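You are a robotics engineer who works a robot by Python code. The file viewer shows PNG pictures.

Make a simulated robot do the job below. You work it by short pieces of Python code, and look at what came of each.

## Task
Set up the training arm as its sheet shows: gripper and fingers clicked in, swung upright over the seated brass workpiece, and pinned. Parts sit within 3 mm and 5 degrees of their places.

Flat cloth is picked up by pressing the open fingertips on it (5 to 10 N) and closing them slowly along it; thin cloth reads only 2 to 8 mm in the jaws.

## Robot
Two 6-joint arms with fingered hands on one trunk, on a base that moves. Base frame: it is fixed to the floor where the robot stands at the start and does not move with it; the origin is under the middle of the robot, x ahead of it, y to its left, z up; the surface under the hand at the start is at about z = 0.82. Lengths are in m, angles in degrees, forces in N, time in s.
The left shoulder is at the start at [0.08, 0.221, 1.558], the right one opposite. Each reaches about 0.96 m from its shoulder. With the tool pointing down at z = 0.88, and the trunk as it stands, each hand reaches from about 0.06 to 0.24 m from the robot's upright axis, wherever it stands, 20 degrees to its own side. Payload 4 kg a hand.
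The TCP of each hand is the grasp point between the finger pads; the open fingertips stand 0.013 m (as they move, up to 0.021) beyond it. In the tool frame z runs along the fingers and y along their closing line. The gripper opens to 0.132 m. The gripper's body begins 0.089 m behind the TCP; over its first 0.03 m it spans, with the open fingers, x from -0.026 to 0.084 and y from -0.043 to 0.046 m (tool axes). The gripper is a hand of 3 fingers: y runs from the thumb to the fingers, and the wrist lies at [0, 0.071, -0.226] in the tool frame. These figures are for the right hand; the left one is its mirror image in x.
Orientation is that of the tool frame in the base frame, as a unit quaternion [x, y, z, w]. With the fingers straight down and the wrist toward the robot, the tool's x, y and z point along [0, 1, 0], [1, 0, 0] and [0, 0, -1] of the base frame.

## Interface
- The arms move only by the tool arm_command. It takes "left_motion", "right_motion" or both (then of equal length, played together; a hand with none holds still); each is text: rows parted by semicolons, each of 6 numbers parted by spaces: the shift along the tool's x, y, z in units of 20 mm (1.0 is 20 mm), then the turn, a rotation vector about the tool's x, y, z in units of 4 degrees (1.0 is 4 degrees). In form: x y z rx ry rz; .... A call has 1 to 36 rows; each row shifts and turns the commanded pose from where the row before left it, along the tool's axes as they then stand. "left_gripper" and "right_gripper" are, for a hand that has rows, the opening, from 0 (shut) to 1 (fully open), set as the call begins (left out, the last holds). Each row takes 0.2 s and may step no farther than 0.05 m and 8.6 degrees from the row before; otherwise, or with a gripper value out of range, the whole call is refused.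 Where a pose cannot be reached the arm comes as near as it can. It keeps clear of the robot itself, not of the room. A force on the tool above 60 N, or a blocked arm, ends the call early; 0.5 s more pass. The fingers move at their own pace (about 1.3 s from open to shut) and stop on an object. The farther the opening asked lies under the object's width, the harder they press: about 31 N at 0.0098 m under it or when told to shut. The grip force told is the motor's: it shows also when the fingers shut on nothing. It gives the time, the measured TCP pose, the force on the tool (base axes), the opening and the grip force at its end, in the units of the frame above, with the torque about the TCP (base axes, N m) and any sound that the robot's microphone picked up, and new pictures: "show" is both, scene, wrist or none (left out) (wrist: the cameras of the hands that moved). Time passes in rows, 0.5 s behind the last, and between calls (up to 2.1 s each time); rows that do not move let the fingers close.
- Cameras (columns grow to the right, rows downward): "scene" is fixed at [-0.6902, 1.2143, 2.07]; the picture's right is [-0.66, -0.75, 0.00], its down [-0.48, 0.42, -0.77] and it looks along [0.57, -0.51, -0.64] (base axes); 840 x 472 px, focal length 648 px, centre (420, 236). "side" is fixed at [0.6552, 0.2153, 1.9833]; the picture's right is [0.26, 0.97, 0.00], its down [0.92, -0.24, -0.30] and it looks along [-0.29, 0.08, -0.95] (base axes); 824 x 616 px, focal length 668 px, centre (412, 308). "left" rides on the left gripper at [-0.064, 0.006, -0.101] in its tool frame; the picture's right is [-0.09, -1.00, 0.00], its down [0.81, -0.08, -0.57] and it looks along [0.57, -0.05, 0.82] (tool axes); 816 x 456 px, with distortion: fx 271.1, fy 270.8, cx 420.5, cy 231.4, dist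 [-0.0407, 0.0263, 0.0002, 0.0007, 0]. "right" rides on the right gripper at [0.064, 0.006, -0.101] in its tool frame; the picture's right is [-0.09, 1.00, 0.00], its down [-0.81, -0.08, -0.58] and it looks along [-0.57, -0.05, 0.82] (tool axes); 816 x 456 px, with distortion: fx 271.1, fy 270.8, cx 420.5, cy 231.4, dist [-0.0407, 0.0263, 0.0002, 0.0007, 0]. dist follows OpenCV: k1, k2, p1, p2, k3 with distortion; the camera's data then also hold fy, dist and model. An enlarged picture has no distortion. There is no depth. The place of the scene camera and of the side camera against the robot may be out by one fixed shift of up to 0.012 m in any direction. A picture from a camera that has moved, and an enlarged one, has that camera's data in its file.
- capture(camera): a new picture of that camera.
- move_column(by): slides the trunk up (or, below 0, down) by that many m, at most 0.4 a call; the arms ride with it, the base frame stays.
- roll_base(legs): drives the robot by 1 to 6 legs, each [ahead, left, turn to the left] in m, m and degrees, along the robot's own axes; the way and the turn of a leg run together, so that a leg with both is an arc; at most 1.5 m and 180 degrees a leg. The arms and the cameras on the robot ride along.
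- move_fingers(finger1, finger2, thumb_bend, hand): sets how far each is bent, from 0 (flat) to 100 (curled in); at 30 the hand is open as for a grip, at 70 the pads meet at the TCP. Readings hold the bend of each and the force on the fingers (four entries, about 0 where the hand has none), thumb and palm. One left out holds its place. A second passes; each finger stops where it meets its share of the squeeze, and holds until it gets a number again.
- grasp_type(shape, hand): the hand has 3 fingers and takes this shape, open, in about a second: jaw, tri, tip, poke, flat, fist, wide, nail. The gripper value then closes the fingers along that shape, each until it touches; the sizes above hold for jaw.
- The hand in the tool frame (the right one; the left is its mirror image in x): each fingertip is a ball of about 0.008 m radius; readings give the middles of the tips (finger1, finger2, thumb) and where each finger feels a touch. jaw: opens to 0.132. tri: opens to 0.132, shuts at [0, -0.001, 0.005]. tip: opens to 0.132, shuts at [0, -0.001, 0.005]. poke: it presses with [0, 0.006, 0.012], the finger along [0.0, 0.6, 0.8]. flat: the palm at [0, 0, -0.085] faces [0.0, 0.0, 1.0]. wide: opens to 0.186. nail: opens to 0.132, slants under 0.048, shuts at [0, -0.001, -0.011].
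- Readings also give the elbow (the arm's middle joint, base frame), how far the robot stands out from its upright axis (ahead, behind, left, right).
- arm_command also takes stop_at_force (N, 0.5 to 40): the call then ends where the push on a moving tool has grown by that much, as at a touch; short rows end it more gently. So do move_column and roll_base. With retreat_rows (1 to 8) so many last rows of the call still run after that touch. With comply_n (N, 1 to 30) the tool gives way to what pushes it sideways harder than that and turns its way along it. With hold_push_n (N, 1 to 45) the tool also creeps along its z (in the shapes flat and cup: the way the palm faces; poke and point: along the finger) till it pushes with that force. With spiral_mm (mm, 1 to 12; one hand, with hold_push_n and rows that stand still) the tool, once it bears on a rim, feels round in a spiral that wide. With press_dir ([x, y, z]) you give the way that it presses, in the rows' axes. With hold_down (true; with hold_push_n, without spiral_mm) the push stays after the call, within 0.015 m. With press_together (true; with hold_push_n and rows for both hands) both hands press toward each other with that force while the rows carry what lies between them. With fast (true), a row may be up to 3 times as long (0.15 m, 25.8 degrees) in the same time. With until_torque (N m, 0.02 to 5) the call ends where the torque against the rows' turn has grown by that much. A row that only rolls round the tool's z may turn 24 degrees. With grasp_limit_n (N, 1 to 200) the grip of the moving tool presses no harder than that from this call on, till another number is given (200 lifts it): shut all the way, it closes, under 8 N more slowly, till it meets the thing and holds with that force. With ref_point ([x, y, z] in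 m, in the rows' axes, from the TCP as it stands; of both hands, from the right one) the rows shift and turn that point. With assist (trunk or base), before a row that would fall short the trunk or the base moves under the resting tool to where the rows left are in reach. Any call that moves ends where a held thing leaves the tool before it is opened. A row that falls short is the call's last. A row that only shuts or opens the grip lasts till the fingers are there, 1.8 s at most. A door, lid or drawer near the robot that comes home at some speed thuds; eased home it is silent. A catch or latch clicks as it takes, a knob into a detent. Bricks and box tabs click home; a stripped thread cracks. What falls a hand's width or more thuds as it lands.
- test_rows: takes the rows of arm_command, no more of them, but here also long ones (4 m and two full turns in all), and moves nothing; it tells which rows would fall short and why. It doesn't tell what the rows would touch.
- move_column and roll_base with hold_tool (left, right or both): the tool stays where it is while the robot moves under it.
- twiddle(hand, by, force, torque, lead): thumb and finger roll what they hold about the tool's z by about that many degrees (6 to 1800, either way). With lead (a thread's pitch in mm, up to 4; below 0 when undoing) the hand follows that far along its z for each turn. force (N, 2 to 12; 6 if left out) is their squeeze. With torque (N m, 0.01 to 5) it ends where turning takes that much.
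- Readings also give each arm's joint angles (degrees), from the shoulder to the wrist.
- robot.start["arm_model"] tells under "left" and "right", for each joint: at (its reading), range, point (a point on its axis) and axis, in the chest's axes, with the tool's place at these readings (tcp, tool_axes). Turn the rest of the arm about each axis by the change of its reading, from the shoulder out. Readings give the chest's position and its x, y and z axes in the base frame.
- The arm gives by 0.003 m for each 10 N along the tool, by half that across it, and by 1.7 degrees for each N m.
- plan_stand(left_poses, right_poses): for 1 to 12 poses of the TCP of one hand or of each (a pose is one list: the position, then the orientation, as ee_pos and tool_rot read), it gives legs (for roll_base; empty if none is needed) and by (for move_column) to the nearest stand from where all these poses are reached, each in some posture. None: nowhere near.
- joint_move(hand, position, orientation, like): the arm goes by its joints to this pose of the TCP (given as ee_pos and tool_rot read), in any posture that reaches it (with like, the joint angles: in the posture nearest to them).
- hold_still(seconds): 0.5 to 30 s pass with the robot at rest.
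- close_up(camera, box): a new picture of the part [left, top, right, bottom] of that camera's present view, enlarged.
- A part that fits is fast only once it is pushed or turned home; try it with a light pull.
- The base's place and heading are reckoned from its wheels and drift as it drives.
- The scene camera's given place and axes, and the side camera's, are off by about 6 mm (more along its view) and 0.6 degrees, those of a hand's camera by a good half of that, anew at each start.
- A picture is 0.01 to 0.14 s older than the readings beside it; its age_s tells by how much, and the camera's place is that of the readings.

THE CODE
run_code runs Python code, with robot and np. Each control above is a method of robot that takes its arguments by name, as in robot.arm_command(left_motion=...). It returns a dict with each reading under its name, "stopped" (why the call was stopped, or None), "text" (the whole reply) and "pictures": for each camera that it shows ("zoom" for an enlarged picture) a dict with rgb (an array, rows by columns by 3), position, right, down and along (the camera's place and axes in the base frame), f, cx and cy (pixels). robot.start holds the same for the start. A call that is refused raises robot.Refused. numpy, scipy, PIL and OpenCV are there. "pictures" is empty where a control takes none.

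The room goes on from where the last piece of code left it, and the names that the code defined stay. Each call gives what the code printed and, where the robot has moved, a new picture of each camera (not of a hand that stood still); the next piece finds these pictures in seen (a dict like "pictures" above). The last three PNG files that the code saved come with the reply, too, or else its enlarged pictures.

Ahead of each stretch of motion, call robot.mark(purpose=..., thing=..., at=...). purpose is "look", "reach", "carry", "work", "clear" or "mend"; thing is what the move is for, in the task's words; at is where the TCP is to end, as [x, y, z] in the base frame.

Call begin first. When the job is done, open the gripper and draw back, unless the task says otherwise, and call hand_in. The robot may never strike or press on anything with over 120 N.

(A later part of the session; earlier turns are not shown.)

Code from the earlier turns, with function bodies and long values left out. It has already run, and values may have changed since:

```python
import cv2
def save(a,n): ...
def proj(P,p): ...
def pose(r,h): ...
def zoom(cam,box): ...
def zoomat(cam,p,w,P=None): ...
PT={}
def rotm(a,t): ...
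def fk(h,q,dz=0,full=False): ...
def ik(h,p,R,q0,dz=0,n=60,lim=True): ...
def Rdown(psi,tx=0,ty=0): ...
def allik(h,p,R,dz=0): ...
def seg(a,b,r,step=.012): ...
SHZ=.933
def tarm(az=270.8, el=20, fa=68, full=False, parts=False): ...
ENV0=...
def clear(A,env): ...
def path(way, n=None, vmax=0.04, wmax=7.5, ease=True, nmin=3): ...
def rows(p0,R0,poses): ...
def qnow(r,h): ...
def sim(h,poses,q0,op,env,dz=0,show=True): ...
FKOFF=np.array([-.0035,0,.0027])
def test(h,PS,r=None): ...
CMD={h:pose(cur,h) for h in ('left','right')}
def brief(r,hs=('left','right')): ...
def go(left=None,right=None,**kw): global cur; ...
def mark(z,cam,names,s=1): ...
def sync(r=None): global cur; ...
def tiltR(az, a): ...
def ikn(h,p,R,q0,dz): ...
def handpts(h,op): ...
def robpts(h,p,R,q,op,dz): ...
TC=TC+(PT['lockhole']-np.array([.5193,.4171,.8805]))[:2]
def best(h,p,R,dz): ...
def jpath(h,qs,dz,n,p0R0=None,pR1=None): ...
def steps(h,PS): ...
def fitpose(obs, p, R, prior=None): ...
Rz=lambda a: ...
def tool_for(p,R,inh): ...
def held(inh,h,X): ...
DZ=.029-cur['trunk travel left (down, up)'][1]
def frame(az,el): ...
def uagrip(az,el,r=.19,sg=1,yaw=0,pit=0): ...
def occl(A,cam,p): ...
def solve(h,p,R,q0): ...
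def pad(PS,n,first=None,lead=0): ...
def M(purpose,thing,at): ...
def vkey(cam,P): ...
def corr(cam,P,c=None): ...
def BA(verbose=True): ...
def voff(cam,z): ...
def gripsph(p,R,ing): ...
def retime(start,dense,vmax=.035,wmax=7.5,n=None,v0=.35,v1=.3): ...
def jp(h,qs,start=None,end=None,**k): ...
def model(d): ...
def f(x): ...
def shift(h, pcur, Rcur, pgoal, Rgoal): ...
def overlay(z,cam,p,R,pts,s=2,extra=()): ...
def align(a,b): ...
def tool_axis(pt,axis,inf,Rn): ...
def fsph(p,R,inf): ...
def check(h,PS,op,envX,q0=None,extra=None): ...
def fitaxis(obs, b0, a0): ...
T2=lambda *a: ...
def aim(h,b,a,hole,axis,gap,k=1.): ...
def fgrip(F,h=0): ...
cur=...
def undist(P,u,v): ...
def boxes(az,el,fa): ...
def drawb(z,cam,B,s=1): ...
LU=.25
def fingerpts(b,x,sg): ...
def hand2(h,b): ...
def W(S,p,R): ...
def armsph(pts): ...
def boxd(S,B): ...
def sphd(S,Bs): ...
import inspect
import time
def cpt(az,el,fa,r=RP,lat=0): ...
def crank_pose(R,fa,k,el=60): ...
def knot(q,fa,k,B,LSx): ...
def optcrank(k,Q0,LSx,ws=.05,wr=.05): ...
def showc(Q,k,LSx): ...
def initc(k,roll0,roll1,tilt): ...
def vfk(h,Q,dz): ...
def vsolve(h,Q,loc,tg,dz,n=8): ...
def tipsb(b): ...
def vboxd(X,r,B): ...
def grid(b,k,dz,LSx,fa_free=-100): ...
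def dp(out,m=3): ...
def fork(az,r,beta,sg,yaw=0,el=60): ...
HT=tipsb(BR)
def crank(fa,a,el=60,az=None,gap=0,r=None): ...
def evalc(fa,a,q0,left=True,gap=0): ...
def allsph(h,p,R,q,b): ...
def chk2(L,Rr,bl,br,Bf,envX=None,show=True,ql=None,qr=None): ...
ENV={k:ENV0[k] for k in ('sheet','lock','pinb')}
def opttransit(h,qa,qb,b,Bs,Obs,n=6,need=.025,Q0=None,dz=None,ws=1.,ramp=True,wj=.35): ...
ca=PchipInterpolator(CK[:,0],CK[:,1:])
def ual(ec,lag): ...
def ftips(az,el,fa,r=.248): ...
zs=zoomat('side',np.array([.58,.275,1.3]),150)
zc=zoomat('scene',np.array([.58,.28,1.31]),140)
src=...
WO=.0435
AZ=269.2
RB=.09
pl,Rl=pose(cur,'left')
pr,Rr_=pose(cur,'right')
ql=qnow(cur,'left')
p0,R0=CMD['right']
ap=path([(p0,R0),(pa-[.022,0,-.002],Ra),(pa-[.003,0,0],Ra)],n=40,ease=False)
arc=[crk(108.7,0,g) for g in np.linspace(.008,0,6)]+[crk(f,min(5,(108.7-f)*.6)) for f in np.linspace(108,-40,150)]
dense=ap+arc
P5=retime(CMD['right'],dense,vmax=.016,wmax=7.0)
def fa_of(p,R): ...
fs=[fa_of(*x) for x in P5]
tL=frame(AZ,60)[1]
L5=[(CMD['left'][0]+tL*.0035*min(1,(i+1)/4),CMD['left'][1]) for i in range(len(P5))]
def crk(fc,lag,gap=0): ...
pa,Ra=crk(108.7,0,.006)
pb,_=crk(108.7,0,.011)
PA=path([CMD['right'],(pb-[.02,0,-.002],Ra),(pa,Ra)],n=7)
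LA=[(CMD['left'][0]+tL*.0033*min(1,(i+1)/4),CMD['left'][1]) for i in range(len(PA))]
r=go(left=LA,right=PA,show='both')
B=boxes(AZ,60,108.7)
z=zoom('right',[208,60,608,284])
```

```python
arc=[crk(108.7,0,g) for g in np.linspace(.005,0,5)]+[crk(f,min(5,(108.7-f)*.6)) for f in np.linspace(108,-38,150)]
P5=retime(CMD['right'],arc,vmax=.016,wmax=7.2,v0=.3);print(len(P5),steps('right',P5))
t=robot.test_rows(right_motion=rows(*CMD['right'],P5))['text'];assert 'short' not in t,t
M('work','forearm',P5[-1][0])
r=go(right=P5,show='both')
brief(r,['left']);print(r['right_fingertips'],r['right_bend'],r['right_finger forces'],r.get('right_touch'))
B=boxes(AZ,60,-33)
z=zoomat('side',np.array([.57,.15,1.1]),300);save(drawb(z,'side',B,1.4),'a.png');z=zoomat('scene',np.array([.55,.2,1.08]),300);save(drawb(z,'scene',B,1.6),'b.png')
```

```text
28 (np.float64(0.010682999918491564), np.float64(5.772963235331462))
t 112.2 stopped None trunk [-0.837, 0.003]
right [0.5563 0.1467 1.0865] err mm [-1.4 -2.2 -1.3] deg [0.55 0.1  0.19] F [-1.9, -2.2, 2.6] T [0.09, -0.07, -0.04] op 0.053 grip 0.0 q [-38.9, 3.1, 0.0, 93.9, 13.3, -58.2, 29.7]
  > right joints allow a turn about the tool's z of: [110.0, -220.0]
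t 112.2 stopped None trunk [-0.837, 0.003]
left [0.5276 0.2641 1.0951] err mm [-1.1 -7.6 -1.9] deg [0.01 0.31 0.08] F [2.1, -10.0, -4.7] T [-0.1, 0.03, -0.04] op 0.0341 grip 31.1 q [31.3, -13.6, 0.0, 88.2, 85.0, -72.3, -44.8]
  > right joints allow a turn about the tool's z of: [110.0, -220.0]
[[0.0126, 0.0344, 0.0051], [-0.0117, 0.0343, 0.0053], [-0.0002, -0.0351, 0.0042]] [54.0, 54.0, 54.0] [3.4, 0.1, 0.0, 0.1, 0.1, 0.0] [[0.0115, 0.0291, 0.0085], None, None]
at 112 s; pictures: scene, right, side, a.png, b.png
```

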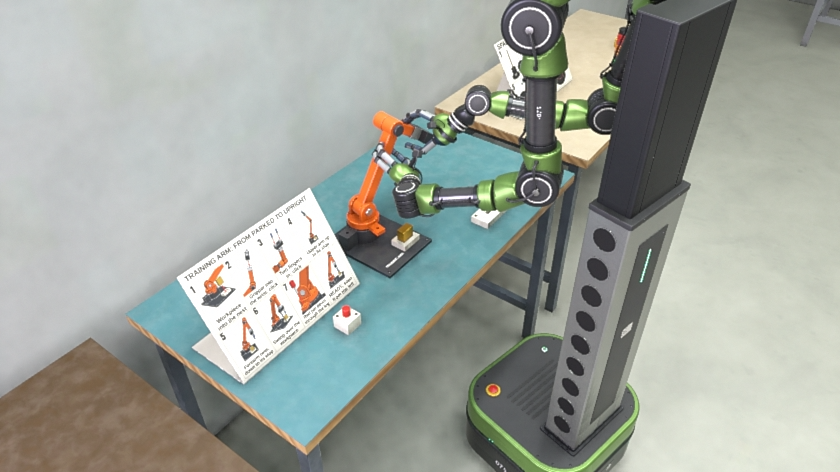

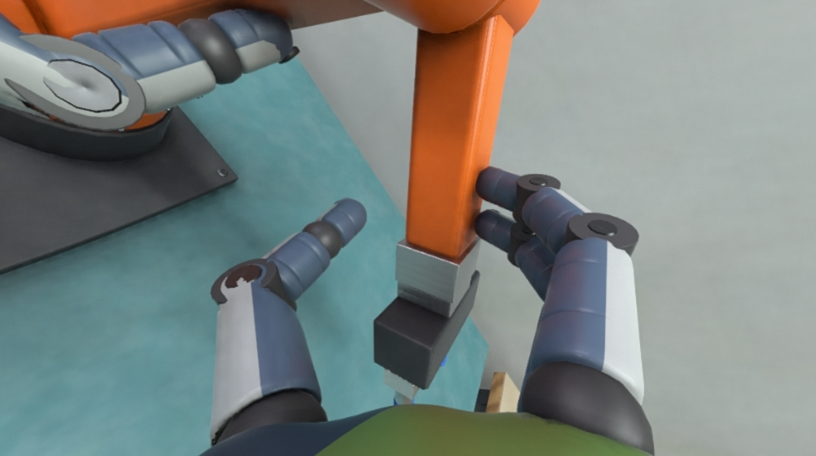

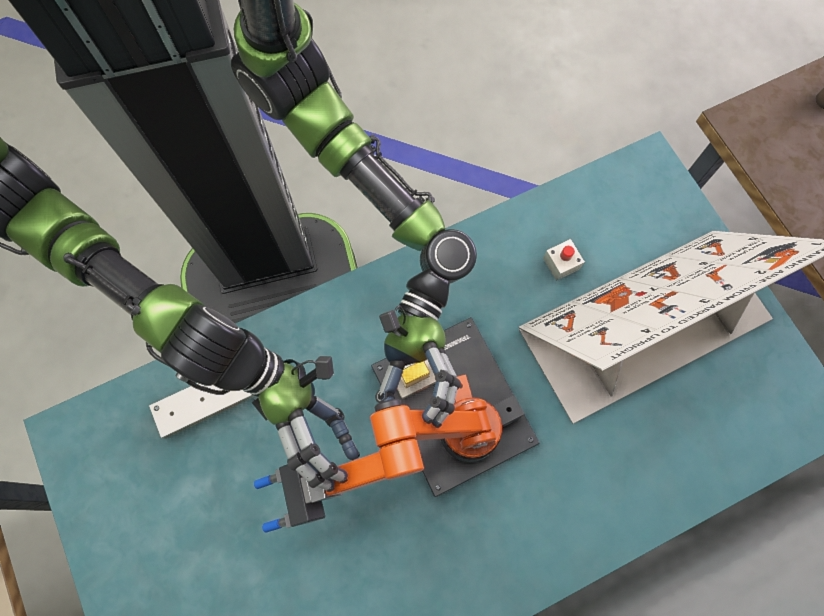

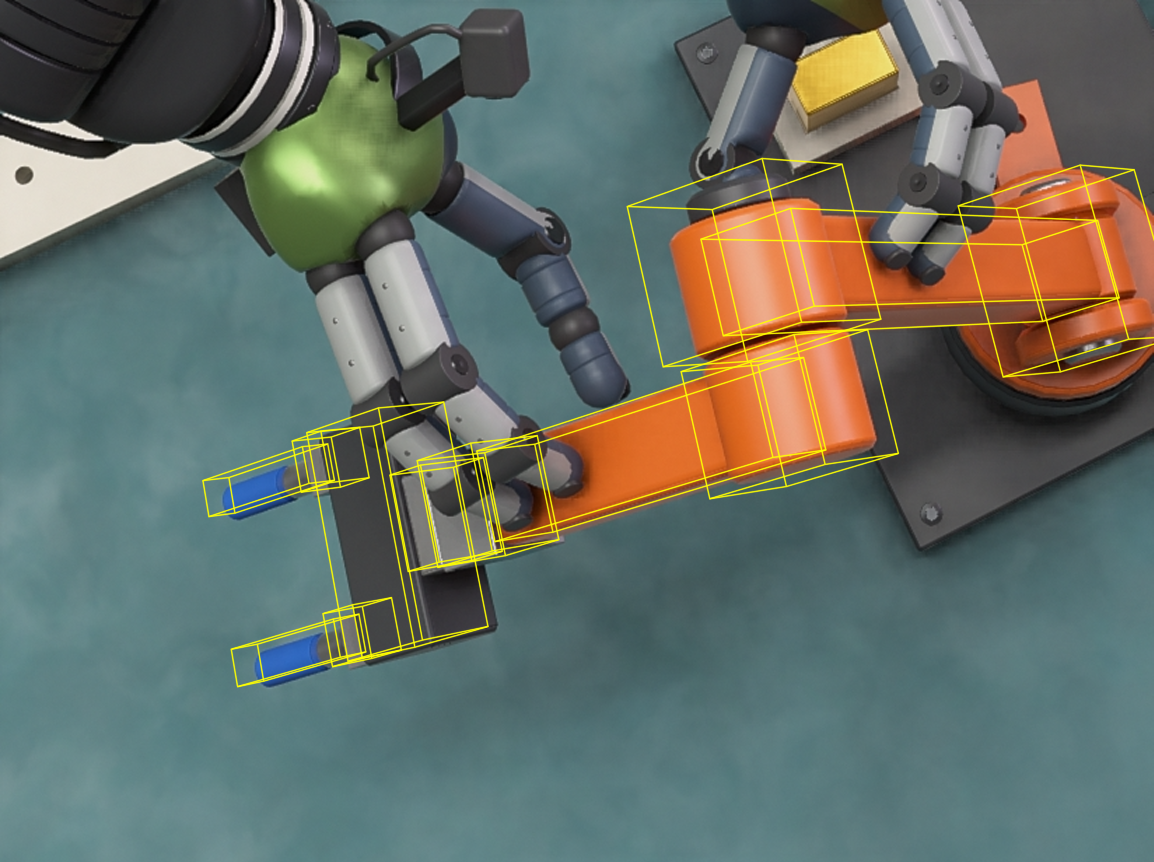

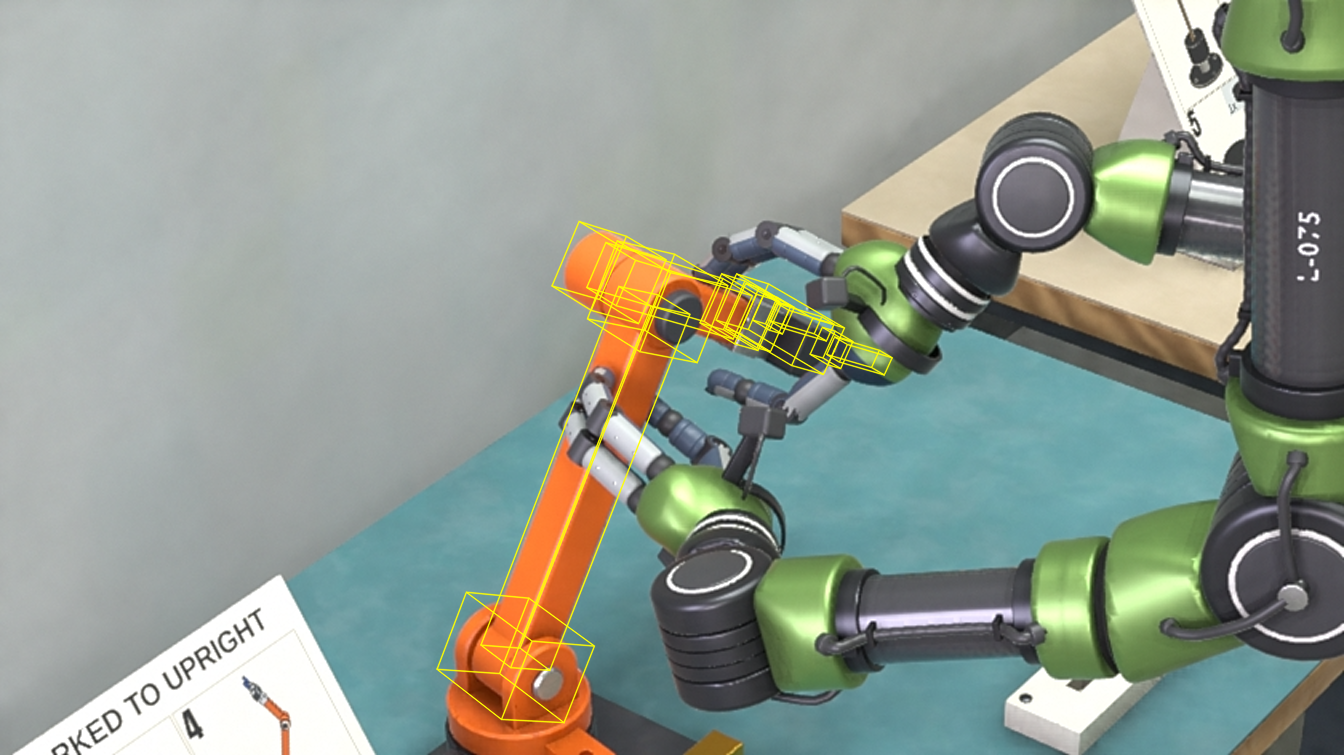

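```python
AZG=191.5;LK=np.array(PT['lockhole']);print(LK,np.degrees(np.arctan2(*(LK[:2]-TC)[::-1]))+90,np.linalg.norm(LK[:2]-TC),PT['pintop'])
print(len(ENV0['sheet']),ENV0['sheet'][:,3].max(),ENV0['sheet'][:,:3].min(0),ENV0['sheet'][:,:3].max(0))
Bg=boxes(AZG,60,-90);e_,t_,w_=frame(AZG,0)
Bg['sh']=(np.r_[TC,.925],np.array([e_,t_,w_]).T,[.028,.036,.038]);Bg['tur']=(np.r_[TC,.86],np.array([e_,t_,w_]).T,[.048,.036,.048])
def pinpose(c,psi,tx,ty,zk):
    R=Rdown(psi,tx,ty);return np.r_[c[:2],zk]-R@np.array([0,.002,.0045]),R
out=[];t0=time.time()
for psi in range(100,215,10):
  for tx in (-15,-8,0,8,15):
    for ty in (-20,-10,0,10,20):
        q=[20,30,70,10,-70,-psi+30 if psi<200 else 160];ok=True;cs=[]
        for zk,b in ((.912,57),(.96,60)):
            p,R=pinpose(LK,psi,tx,ty,zk);q,e=ik('left',p+FKOFF,R,q,DZ,n=30)
            if e>1e-3 and zk<.95:
                q,e=ik('left',p+FKOFF,R,[20,30,70,-10,-70,150],DZ,n=30)
            if e>1e-3: ok=False;break
            A=allsph('left',p,R,q,b);d=boxd(A,Bg).min(0);n0=len(hand2('left',b)[0])+3;loc=np.vstack([hand2('left',b)[0],hand2('left',b)[1]])[:,2]
            cs.append([d[:n0][loc>-.07].min(),d[:n0][loc<=-.07].min(),d[n0:].min(),sphd(A,ENV0['sheet']).min()])
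        if ok:
            c=np.min(cs,0);out.append((min(c[0]*2,c[1],c[2],c[3]),psi,tx,ty,q.round().astype(int).tolist(),(c*1000).round().tolist()))
out.sort(reverse=True)
for x in out[:25]: print(round(x[0]*1000),x[1:])
print(time.time()-t0)
```

```text
[0.5201 0.4172 0.8804] 191.76359505487795 0.07027690492224178 [0.278  0.6024 0.8848]
448 0.004 [0.2918 0.4905 0.8253] [0.5214 0.9227 1.0924]
10 (160, 0, 10, [34, 13, 77, 38, -74, 124], [5.0, 25.0, 15.0, 14.0])
4 (160, -8, 10, [31, 16, 73, 31, -76, 130], [5.0, 23.0, 4.0, 22.0])
3 (160, -15, 20, [31, 25, 59, 31, -81, 134], [2.0, 33.0, 17.0, 3.0])
3 (170, -8, 10, [31, 15, 76, 28, -72, 139], [8.0, 29.0, 3.0, 13.0])
2 (160, 8, 0, [34, 5, 86, 42, -64, 117], [1.0, 23.0, 12.0, 4.0])
2 (160, 8, 10, [37, 10, 78, 47, -72, 118], [5.0, 30.0, 30.0, 2.0])
1 (170, 8, 0, [32, 3, 88, 36, -57, 127], [8.0, 20.0, 5.0, 1.0])
0 (170, 15, 0, [35, 0, 89, 46, -54, 119], [8.0, 22.0, 19.0, 0.0])
0 (170, -15, 20, [32, 23, 62, 30, -77, 143], [5.0, 40.0, 20.0, -0.0])
0 (150, 15, 10, [40, 12, 73, 56, -79, 104], [-0.0, 33.0, 45.0, 4.0])
0 (170, 0, 10, [33, 11, 80, 35, -68, 134], [11.0, 31.0, 12.0, -0.0])
-1 (150, -15, 20, [30, 27, 56, 31, -84, 126], [-0.0, 26.0, 16.0, 11.0])
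-1 (180, 15, 0, [32, -2, 91, 38, -46, 132], [10.0, 10.0, 5.0, -1.0])
-2 (180, -8, 10, [30, 13, 78, 25, -68, 149], [11.0, 36.0, 1.0, -2.0])
-2 (210, 15, 20, [35, -3, 91, 34, -36, 162], [5.0, 21.0, 17.0, -2.0])
-2 (200, 15, 10, [32, -3, 92, 29, -39, 156], [4.0, 6.0, 3.0, -2.0])
-3 (180, -8, 20, [35, 17, 71, 33, -71, 148], [11.0, 46.0, 24.0, -3.0])
-3 (150, -8, 20, [33, 25, 59, 37, -84, 122], [1.0, 25.0, 25.0, -3.0])
-3 (160, 0, 0, [30, 8, 84, 32, -68, 123], [1.0, 18.0, -3.0, 15.0])
-4 (150, 8, 10, [37, 14, 74, 49, -79, 110], [-2.0, 26.0, 32.0, 11.0])
-4 (150, -8, 10, [30, 18, 71, 32, -81, 121], [-2.0, 17.0, 4.0, 19.0])
-4 (160, 15, 0, [37, 3, 86, 51, -63, 109], [2.0, 28.0, 30.0, -4.0])
-4 (180, -15, 10, [29, 17, 72, 20, -72, 153], [10.0, 37.0, -4.0, 9.0])
-4 (190, -15, 10, [29, 16, 74, 16, -69, 163], [13.0, 38.0, -4.0, -4.0])
-4 (180, -15, 20, [33, 21, 66, 28, -74, 152], [10.0, 47.0, 21.0, -4.0])
21.040786743164062
at 112 s; pictures: none, as the robot has not moved
```

```python
def allsph(h,p,R,q,b,dz=None):
    S,T=hand2(h,b);return np.vstack([W(S,p,R),W(T,p,R),armsph(fk(h,q,DZ if dz is None else dz,True)[2]-FKOFF)])
def lockeval(psi,tx,ty,dz,q):
    cs=[];qs=[]
    for zk,b in ((.912,58),(.955,62)):
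        p,R=pinpose(LK,psi,tx,ty,zk);q,e=ik('left',p+FKOFF,R,q,dz,n=25)
        if e>1e-3: return None
        A=allsph('left',p,R,q,b,dz);d=boxd(A,Bg).min(0);loc=np.vstack(hand2('left',b))[:,2];n0=len(loc);qs.append(q)
        cs.append([d[:n0][loc>-.07].min(),d[:n0][loc<=-.07].min(),d[n0:].min(),sphd(A,ENV0['sheet']).min()])
    return np.min(cs,0),qs
for dz in (DZ,DZ-.05,DZ-.10):
  out=[]
  for psi in (-20,-5,10,25,40,55):
    for tx in (-8,0,8,15,22):
      for ty in (-15,-8,0,8,15):
        r_=lockeval(psi,tx,ty,dz,[25,35,50,0,-85,psi-25])
        if r_ is None: continue
        c,qs=r_
        if qs[0][2]>25 and qs[1][4]>-110: out.append((min(c[0]*2.5,c[1],c[2],c[3]),psi,tx,ty,qs[0].round().astype(int).tolist(),round(qs[1][4]),(c*1000).round().tolist()))
  out.sort(reverse=True);print(dz,len(out))
  for x in out[:10]: print('  ',round(x[0]*1000),x[1:])
print(Rdown(0,10,0)[:,2],Rdown(0,0,10)[:,2])
```

```text
0.026000000000000002 2
   -45 (-20, -8, 8, [18, 18, 63, -25, -102, -36], -110, [-13.0, -31.0, -45.0, 56.0])
   -48 (-20, -8, 15, [16, 16, 66, -29, -101, -30], -108, [-16.0, -30.0, -48.0, 65.0])
-0.024 0
-0.07400000000000001 0
[-0.1736  0.     -0.9848] [ 0.      0.1736 -0.9848]
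at 112 s; pictures: none, as the robot has not moved
```

```python
def circ(c,ax,r,n=48):
    ax=np.array(ax,float);a=np.cross(ax,[.3,.5,.81]);a/=np.linalg.norm(a);b=np.cross(ax,a);t=np.linspace(0,2*np.pi,n);return c+r*(np.outer(np.cos(t),a)+np.outer(np.sin(t),b))
def drawl(z,cam,Ls,s=1.6,col=(255,255,0)):
    im=cv2.resize(z['rgb'],None,fx=s,fy=s,interpolation=cv2.INTER_CUBIC);Q=corr(cam,z)
    for L in Ls: cv2.polylines(im,[np.int32([(proj(Q,v)*s-.5)*16 for v in L])],False,col,1,cv2.LINE_AA,4)
    return im
S0=np.r_[TC,SHZ];e_,t_,w_=frame(AZ,60);E0=S0+LU*e_
Ls=[circ(S0+s*.033*w_,w_,.026) for s in(-1,1)]+[circ(S0-.036*w_,w_,.01),circ(np.r_[TC,.897],[0,0,1],.048),circ(E0-.022*w_,w_,.0235),circ(E0-.027*w_,w_,.018),circ(LK,[0,0,1],.004)]
z=zoomat('scene',np.r_[TC,.91],100);save(drawl(z,'scene',Ls),'a.png')
z=zoomat('side',np.r_[TC,.91]+[0,.02,0],130);save(drawl(z,'side',Ls,1.3),'b.png')
pt=np.array(PT['pintop']);Lp=[circ(pt,[0,0,1],.01),circ(np.r_[pt[:2],.859],[0,0,1],.01)]
z1=zoomat('scene',pt-[0,0,.015],60);z2=zoomat('side',pt,70);a=drawl(z1,'scene',Lp,1);b=drawl(z2,'side',Lp,1)
save(np.vstack([a[:,:824],b]),'c.png')
```

```text
at 112 s; pictures: a.png, b.png, c.png
```

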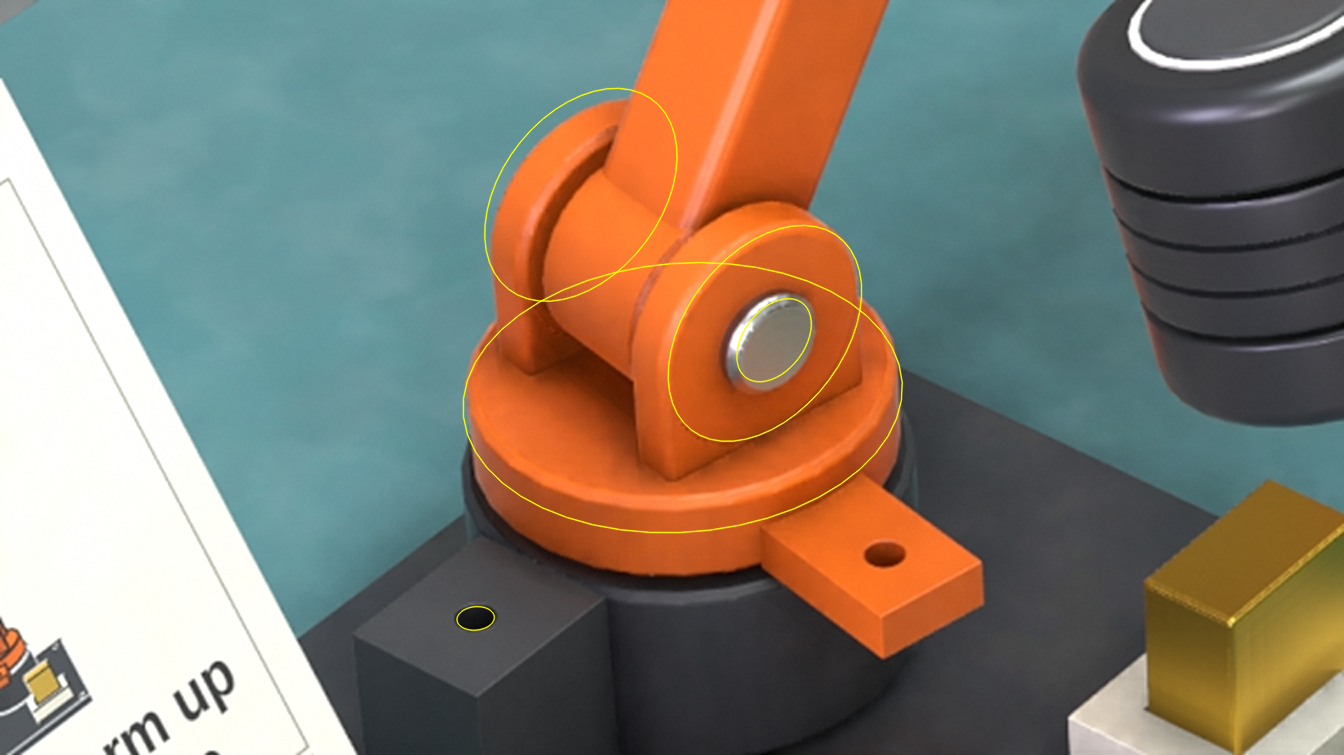

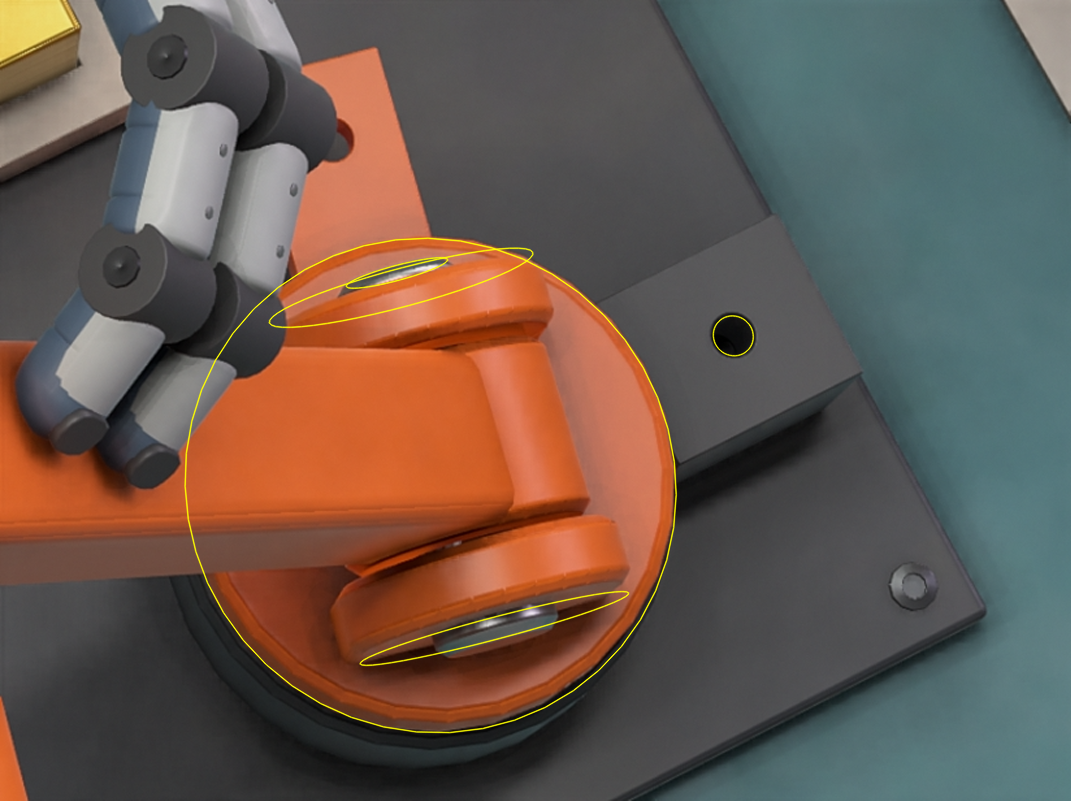

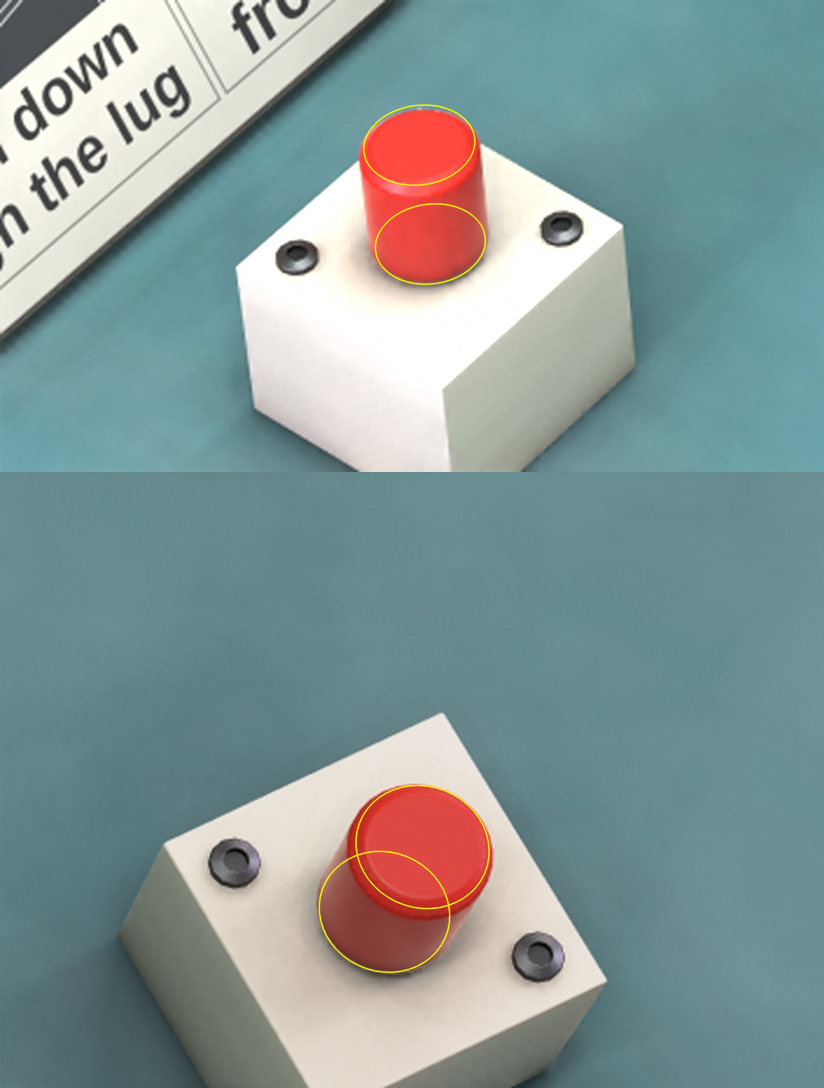

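```python
def cloud(az):
    e,t,w=frame(az,60);u=frame(az,0)[0];E=S0+LU*e;L=[circ(S0-.032*w,w,.026,32),circ(S0-.02*w,w,.026,32),circ(S0-.036*w,w,.011,12),circ(np.r_[TC,.904],[0,0,1],.047,40),circ(E-.022*w,w,.0245,24),circ(E-.028*w,w,.018,20),circ(E-.01*w,w,.0245,24),circ(E+.01*w,w,.0245,24)]
    L+=[np.linspace(S0-.032*w+s*.026*u,S0-.032*w+s*.026*u-[0,0,.03],5) for s in(-1,1)]
    P=np.vstack(L);return np.c_[P,np.zeros(len(P))]
CLG=cloud(AZG);Bg={k:v for k,v in boxes(AZG,60,-90).items() if k not in('boss','sh')}
def hand3(b,h='left'):
    s=1 if h=='right' else -1
    o=[seg([0,-.017,-.112],[0,.019,-.112],.029),seg([0,0,-.13],[0,.012,-.145],.034),seg([0,.01,-.15],[0,.071,-.226],.034,.02),seg([-.008,.071,-.226],[.008,.071,-.226],.047),seg([s*.04,.006,-.12],[s*.07,.006,-.108],.017)];T=[]
    for x,sg in ((.012,1),(-.012,1),(0,-1)):
        a,t=fingerpts(b,x,sg);o+=[a,t[None]]
    return np.vstack(o)
def lockeval(psi,tx,ty,q):
    cs=[];qs=[]
    for zk,b in ((.910,59),(.932,63),(.952,63)):
        p,R=pinpose(LK,psi,tx,ty,zk);q,e=ik('left',p+FKOFF,R,q,DZ,n=25)
        if e>1e-3: return None
        H=hand3(b);A=np.vstack([W(H,p,R),armsph(fk('left',q,DZ,True)[2]-FKOFF)]);d=np.minimum(boxd(A,Bg).min(0),sphd(A,CLG));loc=H[:,2];n0=len(loc);qs.append(q)
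        cs.append([d[:n0][loc>-.07].min(),d[:n0][loc<=-.07].min(),d[n0:].min(),sphd(A,ENV0['sheet']).min()+.003])
    return np.min(cs,0),qs
out=[]
for psi in (135,142,150,157,165,172):
    for tx in (-5,0,5,10):
      for ty in (0,4,8,12,16):
        r_=lockeval(psi,tx,ty,[34,13,77,38,-74,psi-36])
        if r_ is None: continue
        c,qs=r_;out.append((min(c[0]*2.2,c[1],c[2],c[3]),psi,tx,ty,qs[0].round().astype(int).tolist(),(c*1000).round().tolist()))
out.sort(reverse=True)
for x in out[:16]: print('  ',round(x[0]*1000),x[1:])
```

```text
17 (165, -5, 12, [32, 17, 63, 35, -66, 127], [8.0, 41.0, 17.0, 23.0])
   16 (165, 0, 12, [34, 15, 66, 41, -65, 123], [9.0, 42.0, 24.0, 16.0])
   15 (165, 0, 8, [33, 13, 69, 38, -63, 123], [9.0, 39.0, 16.0, 15.0])
   15 (172, -5, 12, [32, 15, 66, 34, -63, 134], [12.0, 45.0, 15.0, 16.0])
   15 (157, 5, 4, [34, 10, 71, 44, -64, 110], [7.0, 33.0, 23.0, 17.0])
   15 (157, 5, 8, [35, 13, 68, 46, -67, 111], [7.0, 36.0, 29.0, 18.0])
   15 (157, 5, 12, [36, 15, 64, 47, -69, 111], [7.0, 40.0, 36.0, 16.0])
   13 (157, 5, 0, [33, 8, 74, 42, -61, 110], [6.0, 30.0, 15.0, 18.0])
   12 (150, 10, 8, [38, 14, 65, 52, -72, 100], [6.0, 36.0, 42.0, 17.0])
   12 (172, -5, 16, [34, 17, 62, 37, -65, 133], [12.0, 49.0, 24.0, 12.0])
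   12 (157, 0, 4, [32, 12, 70, 38, -65, 115], [6.0, 31.0, 12.0, 25.0])
   12 (157, 0, 8, [33, 14, 67, 40, -67, 115], [5.0, 35.0, 19.0, 26.0])
   12 (157, 0, 12, [34, 17, 63, 42, -70, 116], [5.0, 38.0, 26.0, 18.0])
   11 (157, 10, 8, [37, 12, 68, 51, -67, 106], [8.0, 38.0, 40.0, 11.0])
   11 (165, 0, 16, [35, 17, 62, 43, -67, 122], [9.0, 45.0, 32.0, 11.0])
   10 (157, 10, 12, [38, 14, 64, 53, -69, 106], [8.0, 41.0, 46.0, 10.0])
at 112 s; pictures: none, as the robot has not moved
```

```python
PSI,TX,TY=161,1,10
print(lockeval(PSI,TX,TY,[34,13,77,38,-74,125]))
pt=np.array([.2782,.6020,.8848]);ZG=.8735
pk,Rk=pinpose(pt,PSI,TX,TY,ZG);pk0=pk+[0,0,.04];qk0=solve('left',pk0,Rk,[60,0,100,20,-70,80]);print(qk0.round(),solve('left',pk,Rk,qk0).round())
pl,Rl=pose(cur,'left');tL=frame(AZ,60)[1]
prel=pl+np.array([0,.001,0]);pl1=prel-tL*.007-Rl[:,2]*.05;ql1=solve('left',pl1,Rl,qnow(cur,'left'))
ObsL=np.vstack([ENV0['sheet'][::2],ENV0['pinb'],ENV['brass']]+[allsph('right',*crk(f,0),solve('right',*crk(f,0),qnow(cur,'right')),54)[::3] for f in (-40,-65,-88)])
QL=opttransit('left',ql1,qk0,53,[boxes(AZ,60,-88)],ObsL,need=.035,ws=1.0,n=4)
```

```text
(array([0.0073, 0.0385, 0.023 , 0.0197]), [array([ 33.9949,  14.2304,  66.4303,  41.3482, -66.0904, 118.1603]), array([ 33.9947,  13.2903,  71.4954,  40.2397, -69.214 , 121.0739]), array([ 33.9946,  12.7045,  75.6704,  39.4295, -71.971 , 123.5111])])
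[ 72.  15.  66.  41. -92.  89.] [ 72.  17.  56.  41. -86.  84.]
cost 965 rot 145.0 len 0.429 clear [19, 43, 61, 82, 85, 81, 81, 78, 73, 46, 28]
   [ 38 -19  90  84 -78 -48] [0.479 0.266 1.081] [ 0.97 -0.15  0.21]
   [ 52 -23  98  78 -83 -20] [0.441 0.341 1.054] [ 0.99  0.1  -0.12]
   [ 62 -21 102  70 -87  12] [0.402 0.414 1.025] [ 0.85  0.24 -0.47]
   [ 68 -14 102  60 -91  43] [0.36  0.484 0.998] [ 0.58  0.24 -0.78]
   [ 70   0  92  49 -97  72] [0.318 0.552 0.971] [ 0.23  0.06 -0.97]
   [ 72  15  66  41 -92  89] [0.28  0.602 0.918] [-0.04 -0.17 -0.98]
at 112 s; pictures: none, as the robot has not moved
```

```python
dense=[(prel-tL*.007*min(1,2*s)-Rl[:,2]*.05*s,Rl) for s in np.linspace(.05,1,20)]+jpath('left',QL,DZ,150,p0R0=(pl1,Rl),pR1=(pk0,Rk))
PLd=[(CMD['left'][0]*.4+prel*.6,Rl),(prel,Rl),(prel,Rl),(prel-tL*.002,Rl)]+retime((prel-tL*.002,Rl),dense[3:],vmax=.034,wmax=7.8)
n=len(PLd);v=np.r_[0,0,0,.2,.4,.7,np.ones(n-9),.8,.5,.25];fs=-38-45*np.cumsum(v)/v.sum()
PRd=[crk(f,max(1,5-(-38-f)*.15)) for f in fs];print(n,steps('left',PLd),steps('right',PRd))
chk2(PLd,PRd,53,54,lambda i:boxes(AZ,60,fs[i]-1),ENV);
print(robot.test_rows(left_motion=rows(*CMD['left'],PLd),right_motion=rows(*CMD['right'],PRd))['text'])
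```

```text
30 (np.float64(0.024342720372452508), np.float64(6.593343684173673)) (np.float64(0.0029338482029286285), np.float64(1.9550314122403134))
0 L [ 32 -14  89  85 -73 -44] R [-39   3  94  13 -59  30] ik 0 L-arm -1 R-arm 0 L-R 52 env 133
1 L [ 31 -14  89  85 -72 -44] R [-39   3  94  13 -59  30] ik 0 L-arm 2 R-arm 0 L-R 49 env 132
2 L [ 31 -14  89  85 -72 -44] R [-39   3  94  13 -59  30] ik 0 L-arm 2 R-arm 0 L-R 49 env 132
3 L [ 31 -14  89  85 -72 -44] R [-39   3  94  13 -59  30] ik 0 L-arm 4 R-arm 0 L-R 47 env 131
4 L [ 32 -15  89  85 -73 -45] R [-39   3  94  14 -58  30] ik 0 L-arm 5 R-arm 0 L-R 49 env 129
5 L [ 35 -18  90  85 -76 -47] R [-38   3  93  16 -58  29] ik 0 L-arm 18 R-arm 0 L-R 55 env 127
6 L [ 40 -19  91  83 -79 -45] R [-38   3  93  19 -57  28] ik 0 L-arm 31 R-arm 0 L-R 69 env 131
7 L [ 43 -21  93  82 -80 -39] R [-37   3  92  21 -56  26] ik 0 L-arm 38 R-arm 0 L-R 83 env 137
8 L [ 46 -21  95  81 -81 -32] R [-37   3  91  24 -55  25] ik 0 L-arm 46 R-arm 1 L-R 97 env 142
9 L [ 49 -22  96  79 -82 -26] R [-36   3  91  27 -55  23] ik 0 L-arm 54 R-arm 1 L-R 111 env 139
10 L [ 52 -23  98  78 -83 -19] R [-36   3  90  29 -54  21] ik 0 L-arm 62 R-arm 1 L-R 125 env 128
11 L [ 55 -23  99  76 -84 -12] R [-35   4  89  32 -54  20] ik 0 L-arm 70 R-arm 1 L-R 139 env 115
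12 L [ 57 -23 100  74 -85  -6] R [-35   4  88  35 -53  18] ik 0 L-arm 80 R-arm 1 L-R 154 env 104
13 L [ 59 -22 101  73 -86   1] R [-34   4  87  38 -53  16] ik 0 L-arm 86 R-arm 1 L-R 169 env 94
14 L [ 62 -21 102  71 -87   8] R [-34   4  86  41 -52  13] ik 0 L-arm 90 R-arm 1 L-R 184 env 87
15 L [ 63 -21 103  69 -87  15] R [-33   4  85  43 -52  11] ik 0 L-arm 96 R-arm 1 L-R 198 env 82
16 L [ 65 -19 103  67 -88  22] R [-33   5  83  46 -52   9] ik 0 L-arm 106 R-arm 1 L-R 213 env 81
17 L [ 66 -18 103  65 -89  29] R [-32   5  82  49 -52   6] ik 0 L-arm 118 R-arm 1 L-R 224 env 82
18 L [ 67 -16 103  62 -90  36] R [-32   5  81  52 -52   4] ik 0 L-arm 131 R-arm 1 L-R 231 env 86
19 L [ 68 -14 102  60 -91  43] R [-32   6  79  55 -52   2] ik 0 L-arm 145 R-arm 1 L-R 240 env 81
20 L [ 69 -11 101  58 -92  50] R [-31   6  78  57 -52  -1] ik 0 L-arm 158 R-arm 1 L-R 251 env 77
21 L [ 69  -8  99  55 -94  57] R [-31   7  77  60 -52  -3] ik 0 L-arm 172 R-arm 1 L-R 263 env 77
22 L [ 70  -5  97  53 -96  63] R [-31   7  75  63 -52  -5] ik 0 L-arm 184 R-arm 1 L-R 277 env 79
23 L [ 70  -2  94  51 -97  69] R [-31   8  73  65 -52  -8] ik 0 L-arm 197 R-arm 1 L-R 291 env 79
24 L [ 71   1  90  49 -97  74] R [-31   8  72  68 -52 -10] ik 0 L-arm 208 R-arm 1 L-R 306 env 69
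25 L [ 71   5  85  47 -97  78] R [-31   9  70  71 -52 -13] ik 0 L-arm 220 R-arm 1 L-R 318 env 57
26 L [ 71   8  80  45 -95  82] R [-30   9  68  74 -53 -16] ik 0 L-arm 232 R-arm 1 L-R 318 env 45
27 L [ 72  11  73  43 -94  86] R [-30  10  66  76 -53 -18] ik 0 L-arm 244 R-arm 1 L-R 318 env 34
28 L [ 72  14  69  41 -92  88] R [-30  10  65  77 -53 -19] ik 0 L-arm 253 R-arm 1 L-R 317 env 29
29 L [ 72  15  66  41 -92  89] R [-30  10  65  78 -53 -20] ik 0 L-arm 257 R-arm 1 L-R 317 env 28
every row is in reach
left fingertips at the last pose, as now bent (base frame): [[0.268, 0.613, 0.911], [0.26, 0.591, 0.915], [0.308, 0.587, 0.914]]
right fingertips at the last pose, as now bent (base frame): [[0.578, 0.19, 1.075], [0.583, 0.183, 1.053], [0.531, 0.227, 1.037]]
at 112 s; pictures: scene, side
```

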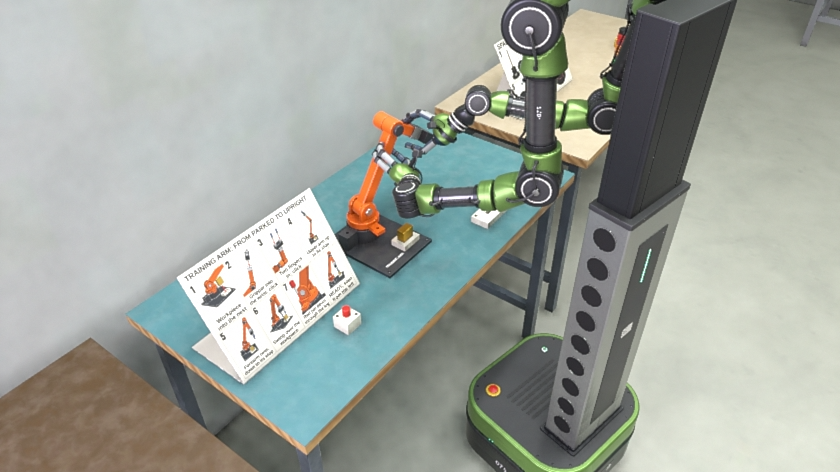

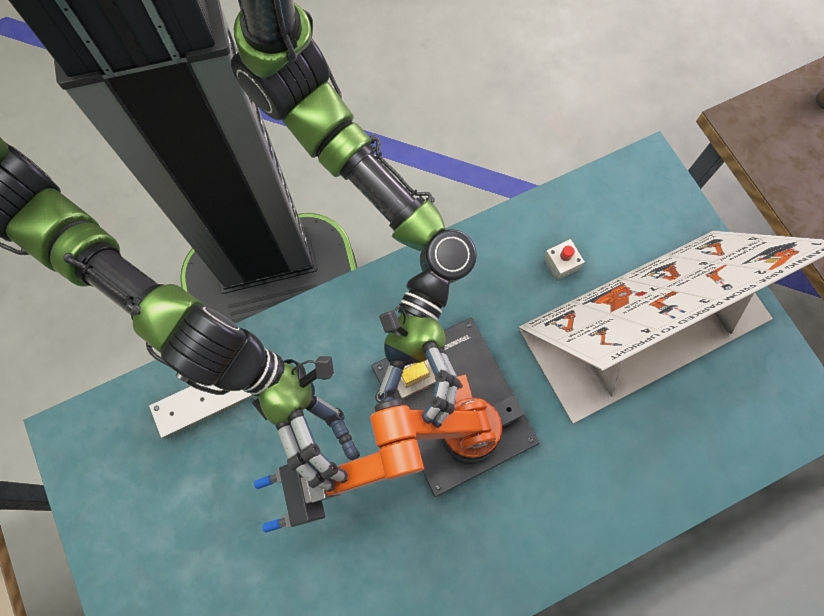

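```python
M('work','forearm',PRd[-1][0])
r=go(left=PLd,right=PRd,left_gripper=.44,show='both')
print(r['right_fingertips'],r['right_finger forces'],r.get('right_touch'))
B=boxes(AZ,60,-84)
z=zoomat('side',np.array([.56,.26,1.05]),240);save(drawb(z,'side',B,1.4),'a.png');z=zoomat('scene',np.array([.55,.25,1.03]),260);save(drawb(z,'scene',B,1.6),'b.png')
```

```text
t 118.9 stopped None trunk [-0.837, 0.003]
left [0.2766 0.5987 0.9179] err mm [-3.7 -3.4 -0.1] deg [ 0.1  -0.17  0.31] F [0.2, 0.0, -0.6] T [-0.03, 0.03, 0.03] op 0.0582 grip 0.1 q [72.7, 14.0, 0.0, 66.9, 41.0, -91.6, 89.3]
right [0.5539 0.2011 1.0517] err mm [ 0.1 -2.2  0.8] deg [ 0.82  0.05 -0.45] F [-0.2, -7.5, 1.6] T [0.18, -0.05, -0.21] op 0.0534 grip 0.0 q [-30.2, 10.4, 0.0, 64.3, 79.5, -52.9, -21.1]
  > left joints allow a turn about the tool's z of: [60.0, -70.0]
  > right joints allow a turn about the tool's z of: [100.0, -210.0]
[[0.0121, 0.0362, 0.0053], [-0.0117, 0.0343, 0.0053], [-0.0002, -0.0351, 0.0042]] [7.7, 0.0, 0.0, 0.0, 0.0, 0.0] [[0.0163, 0.0358, 0.0143], None, None]
at 119 s; pictures: scene, right, left, side, a.png, b.png
```

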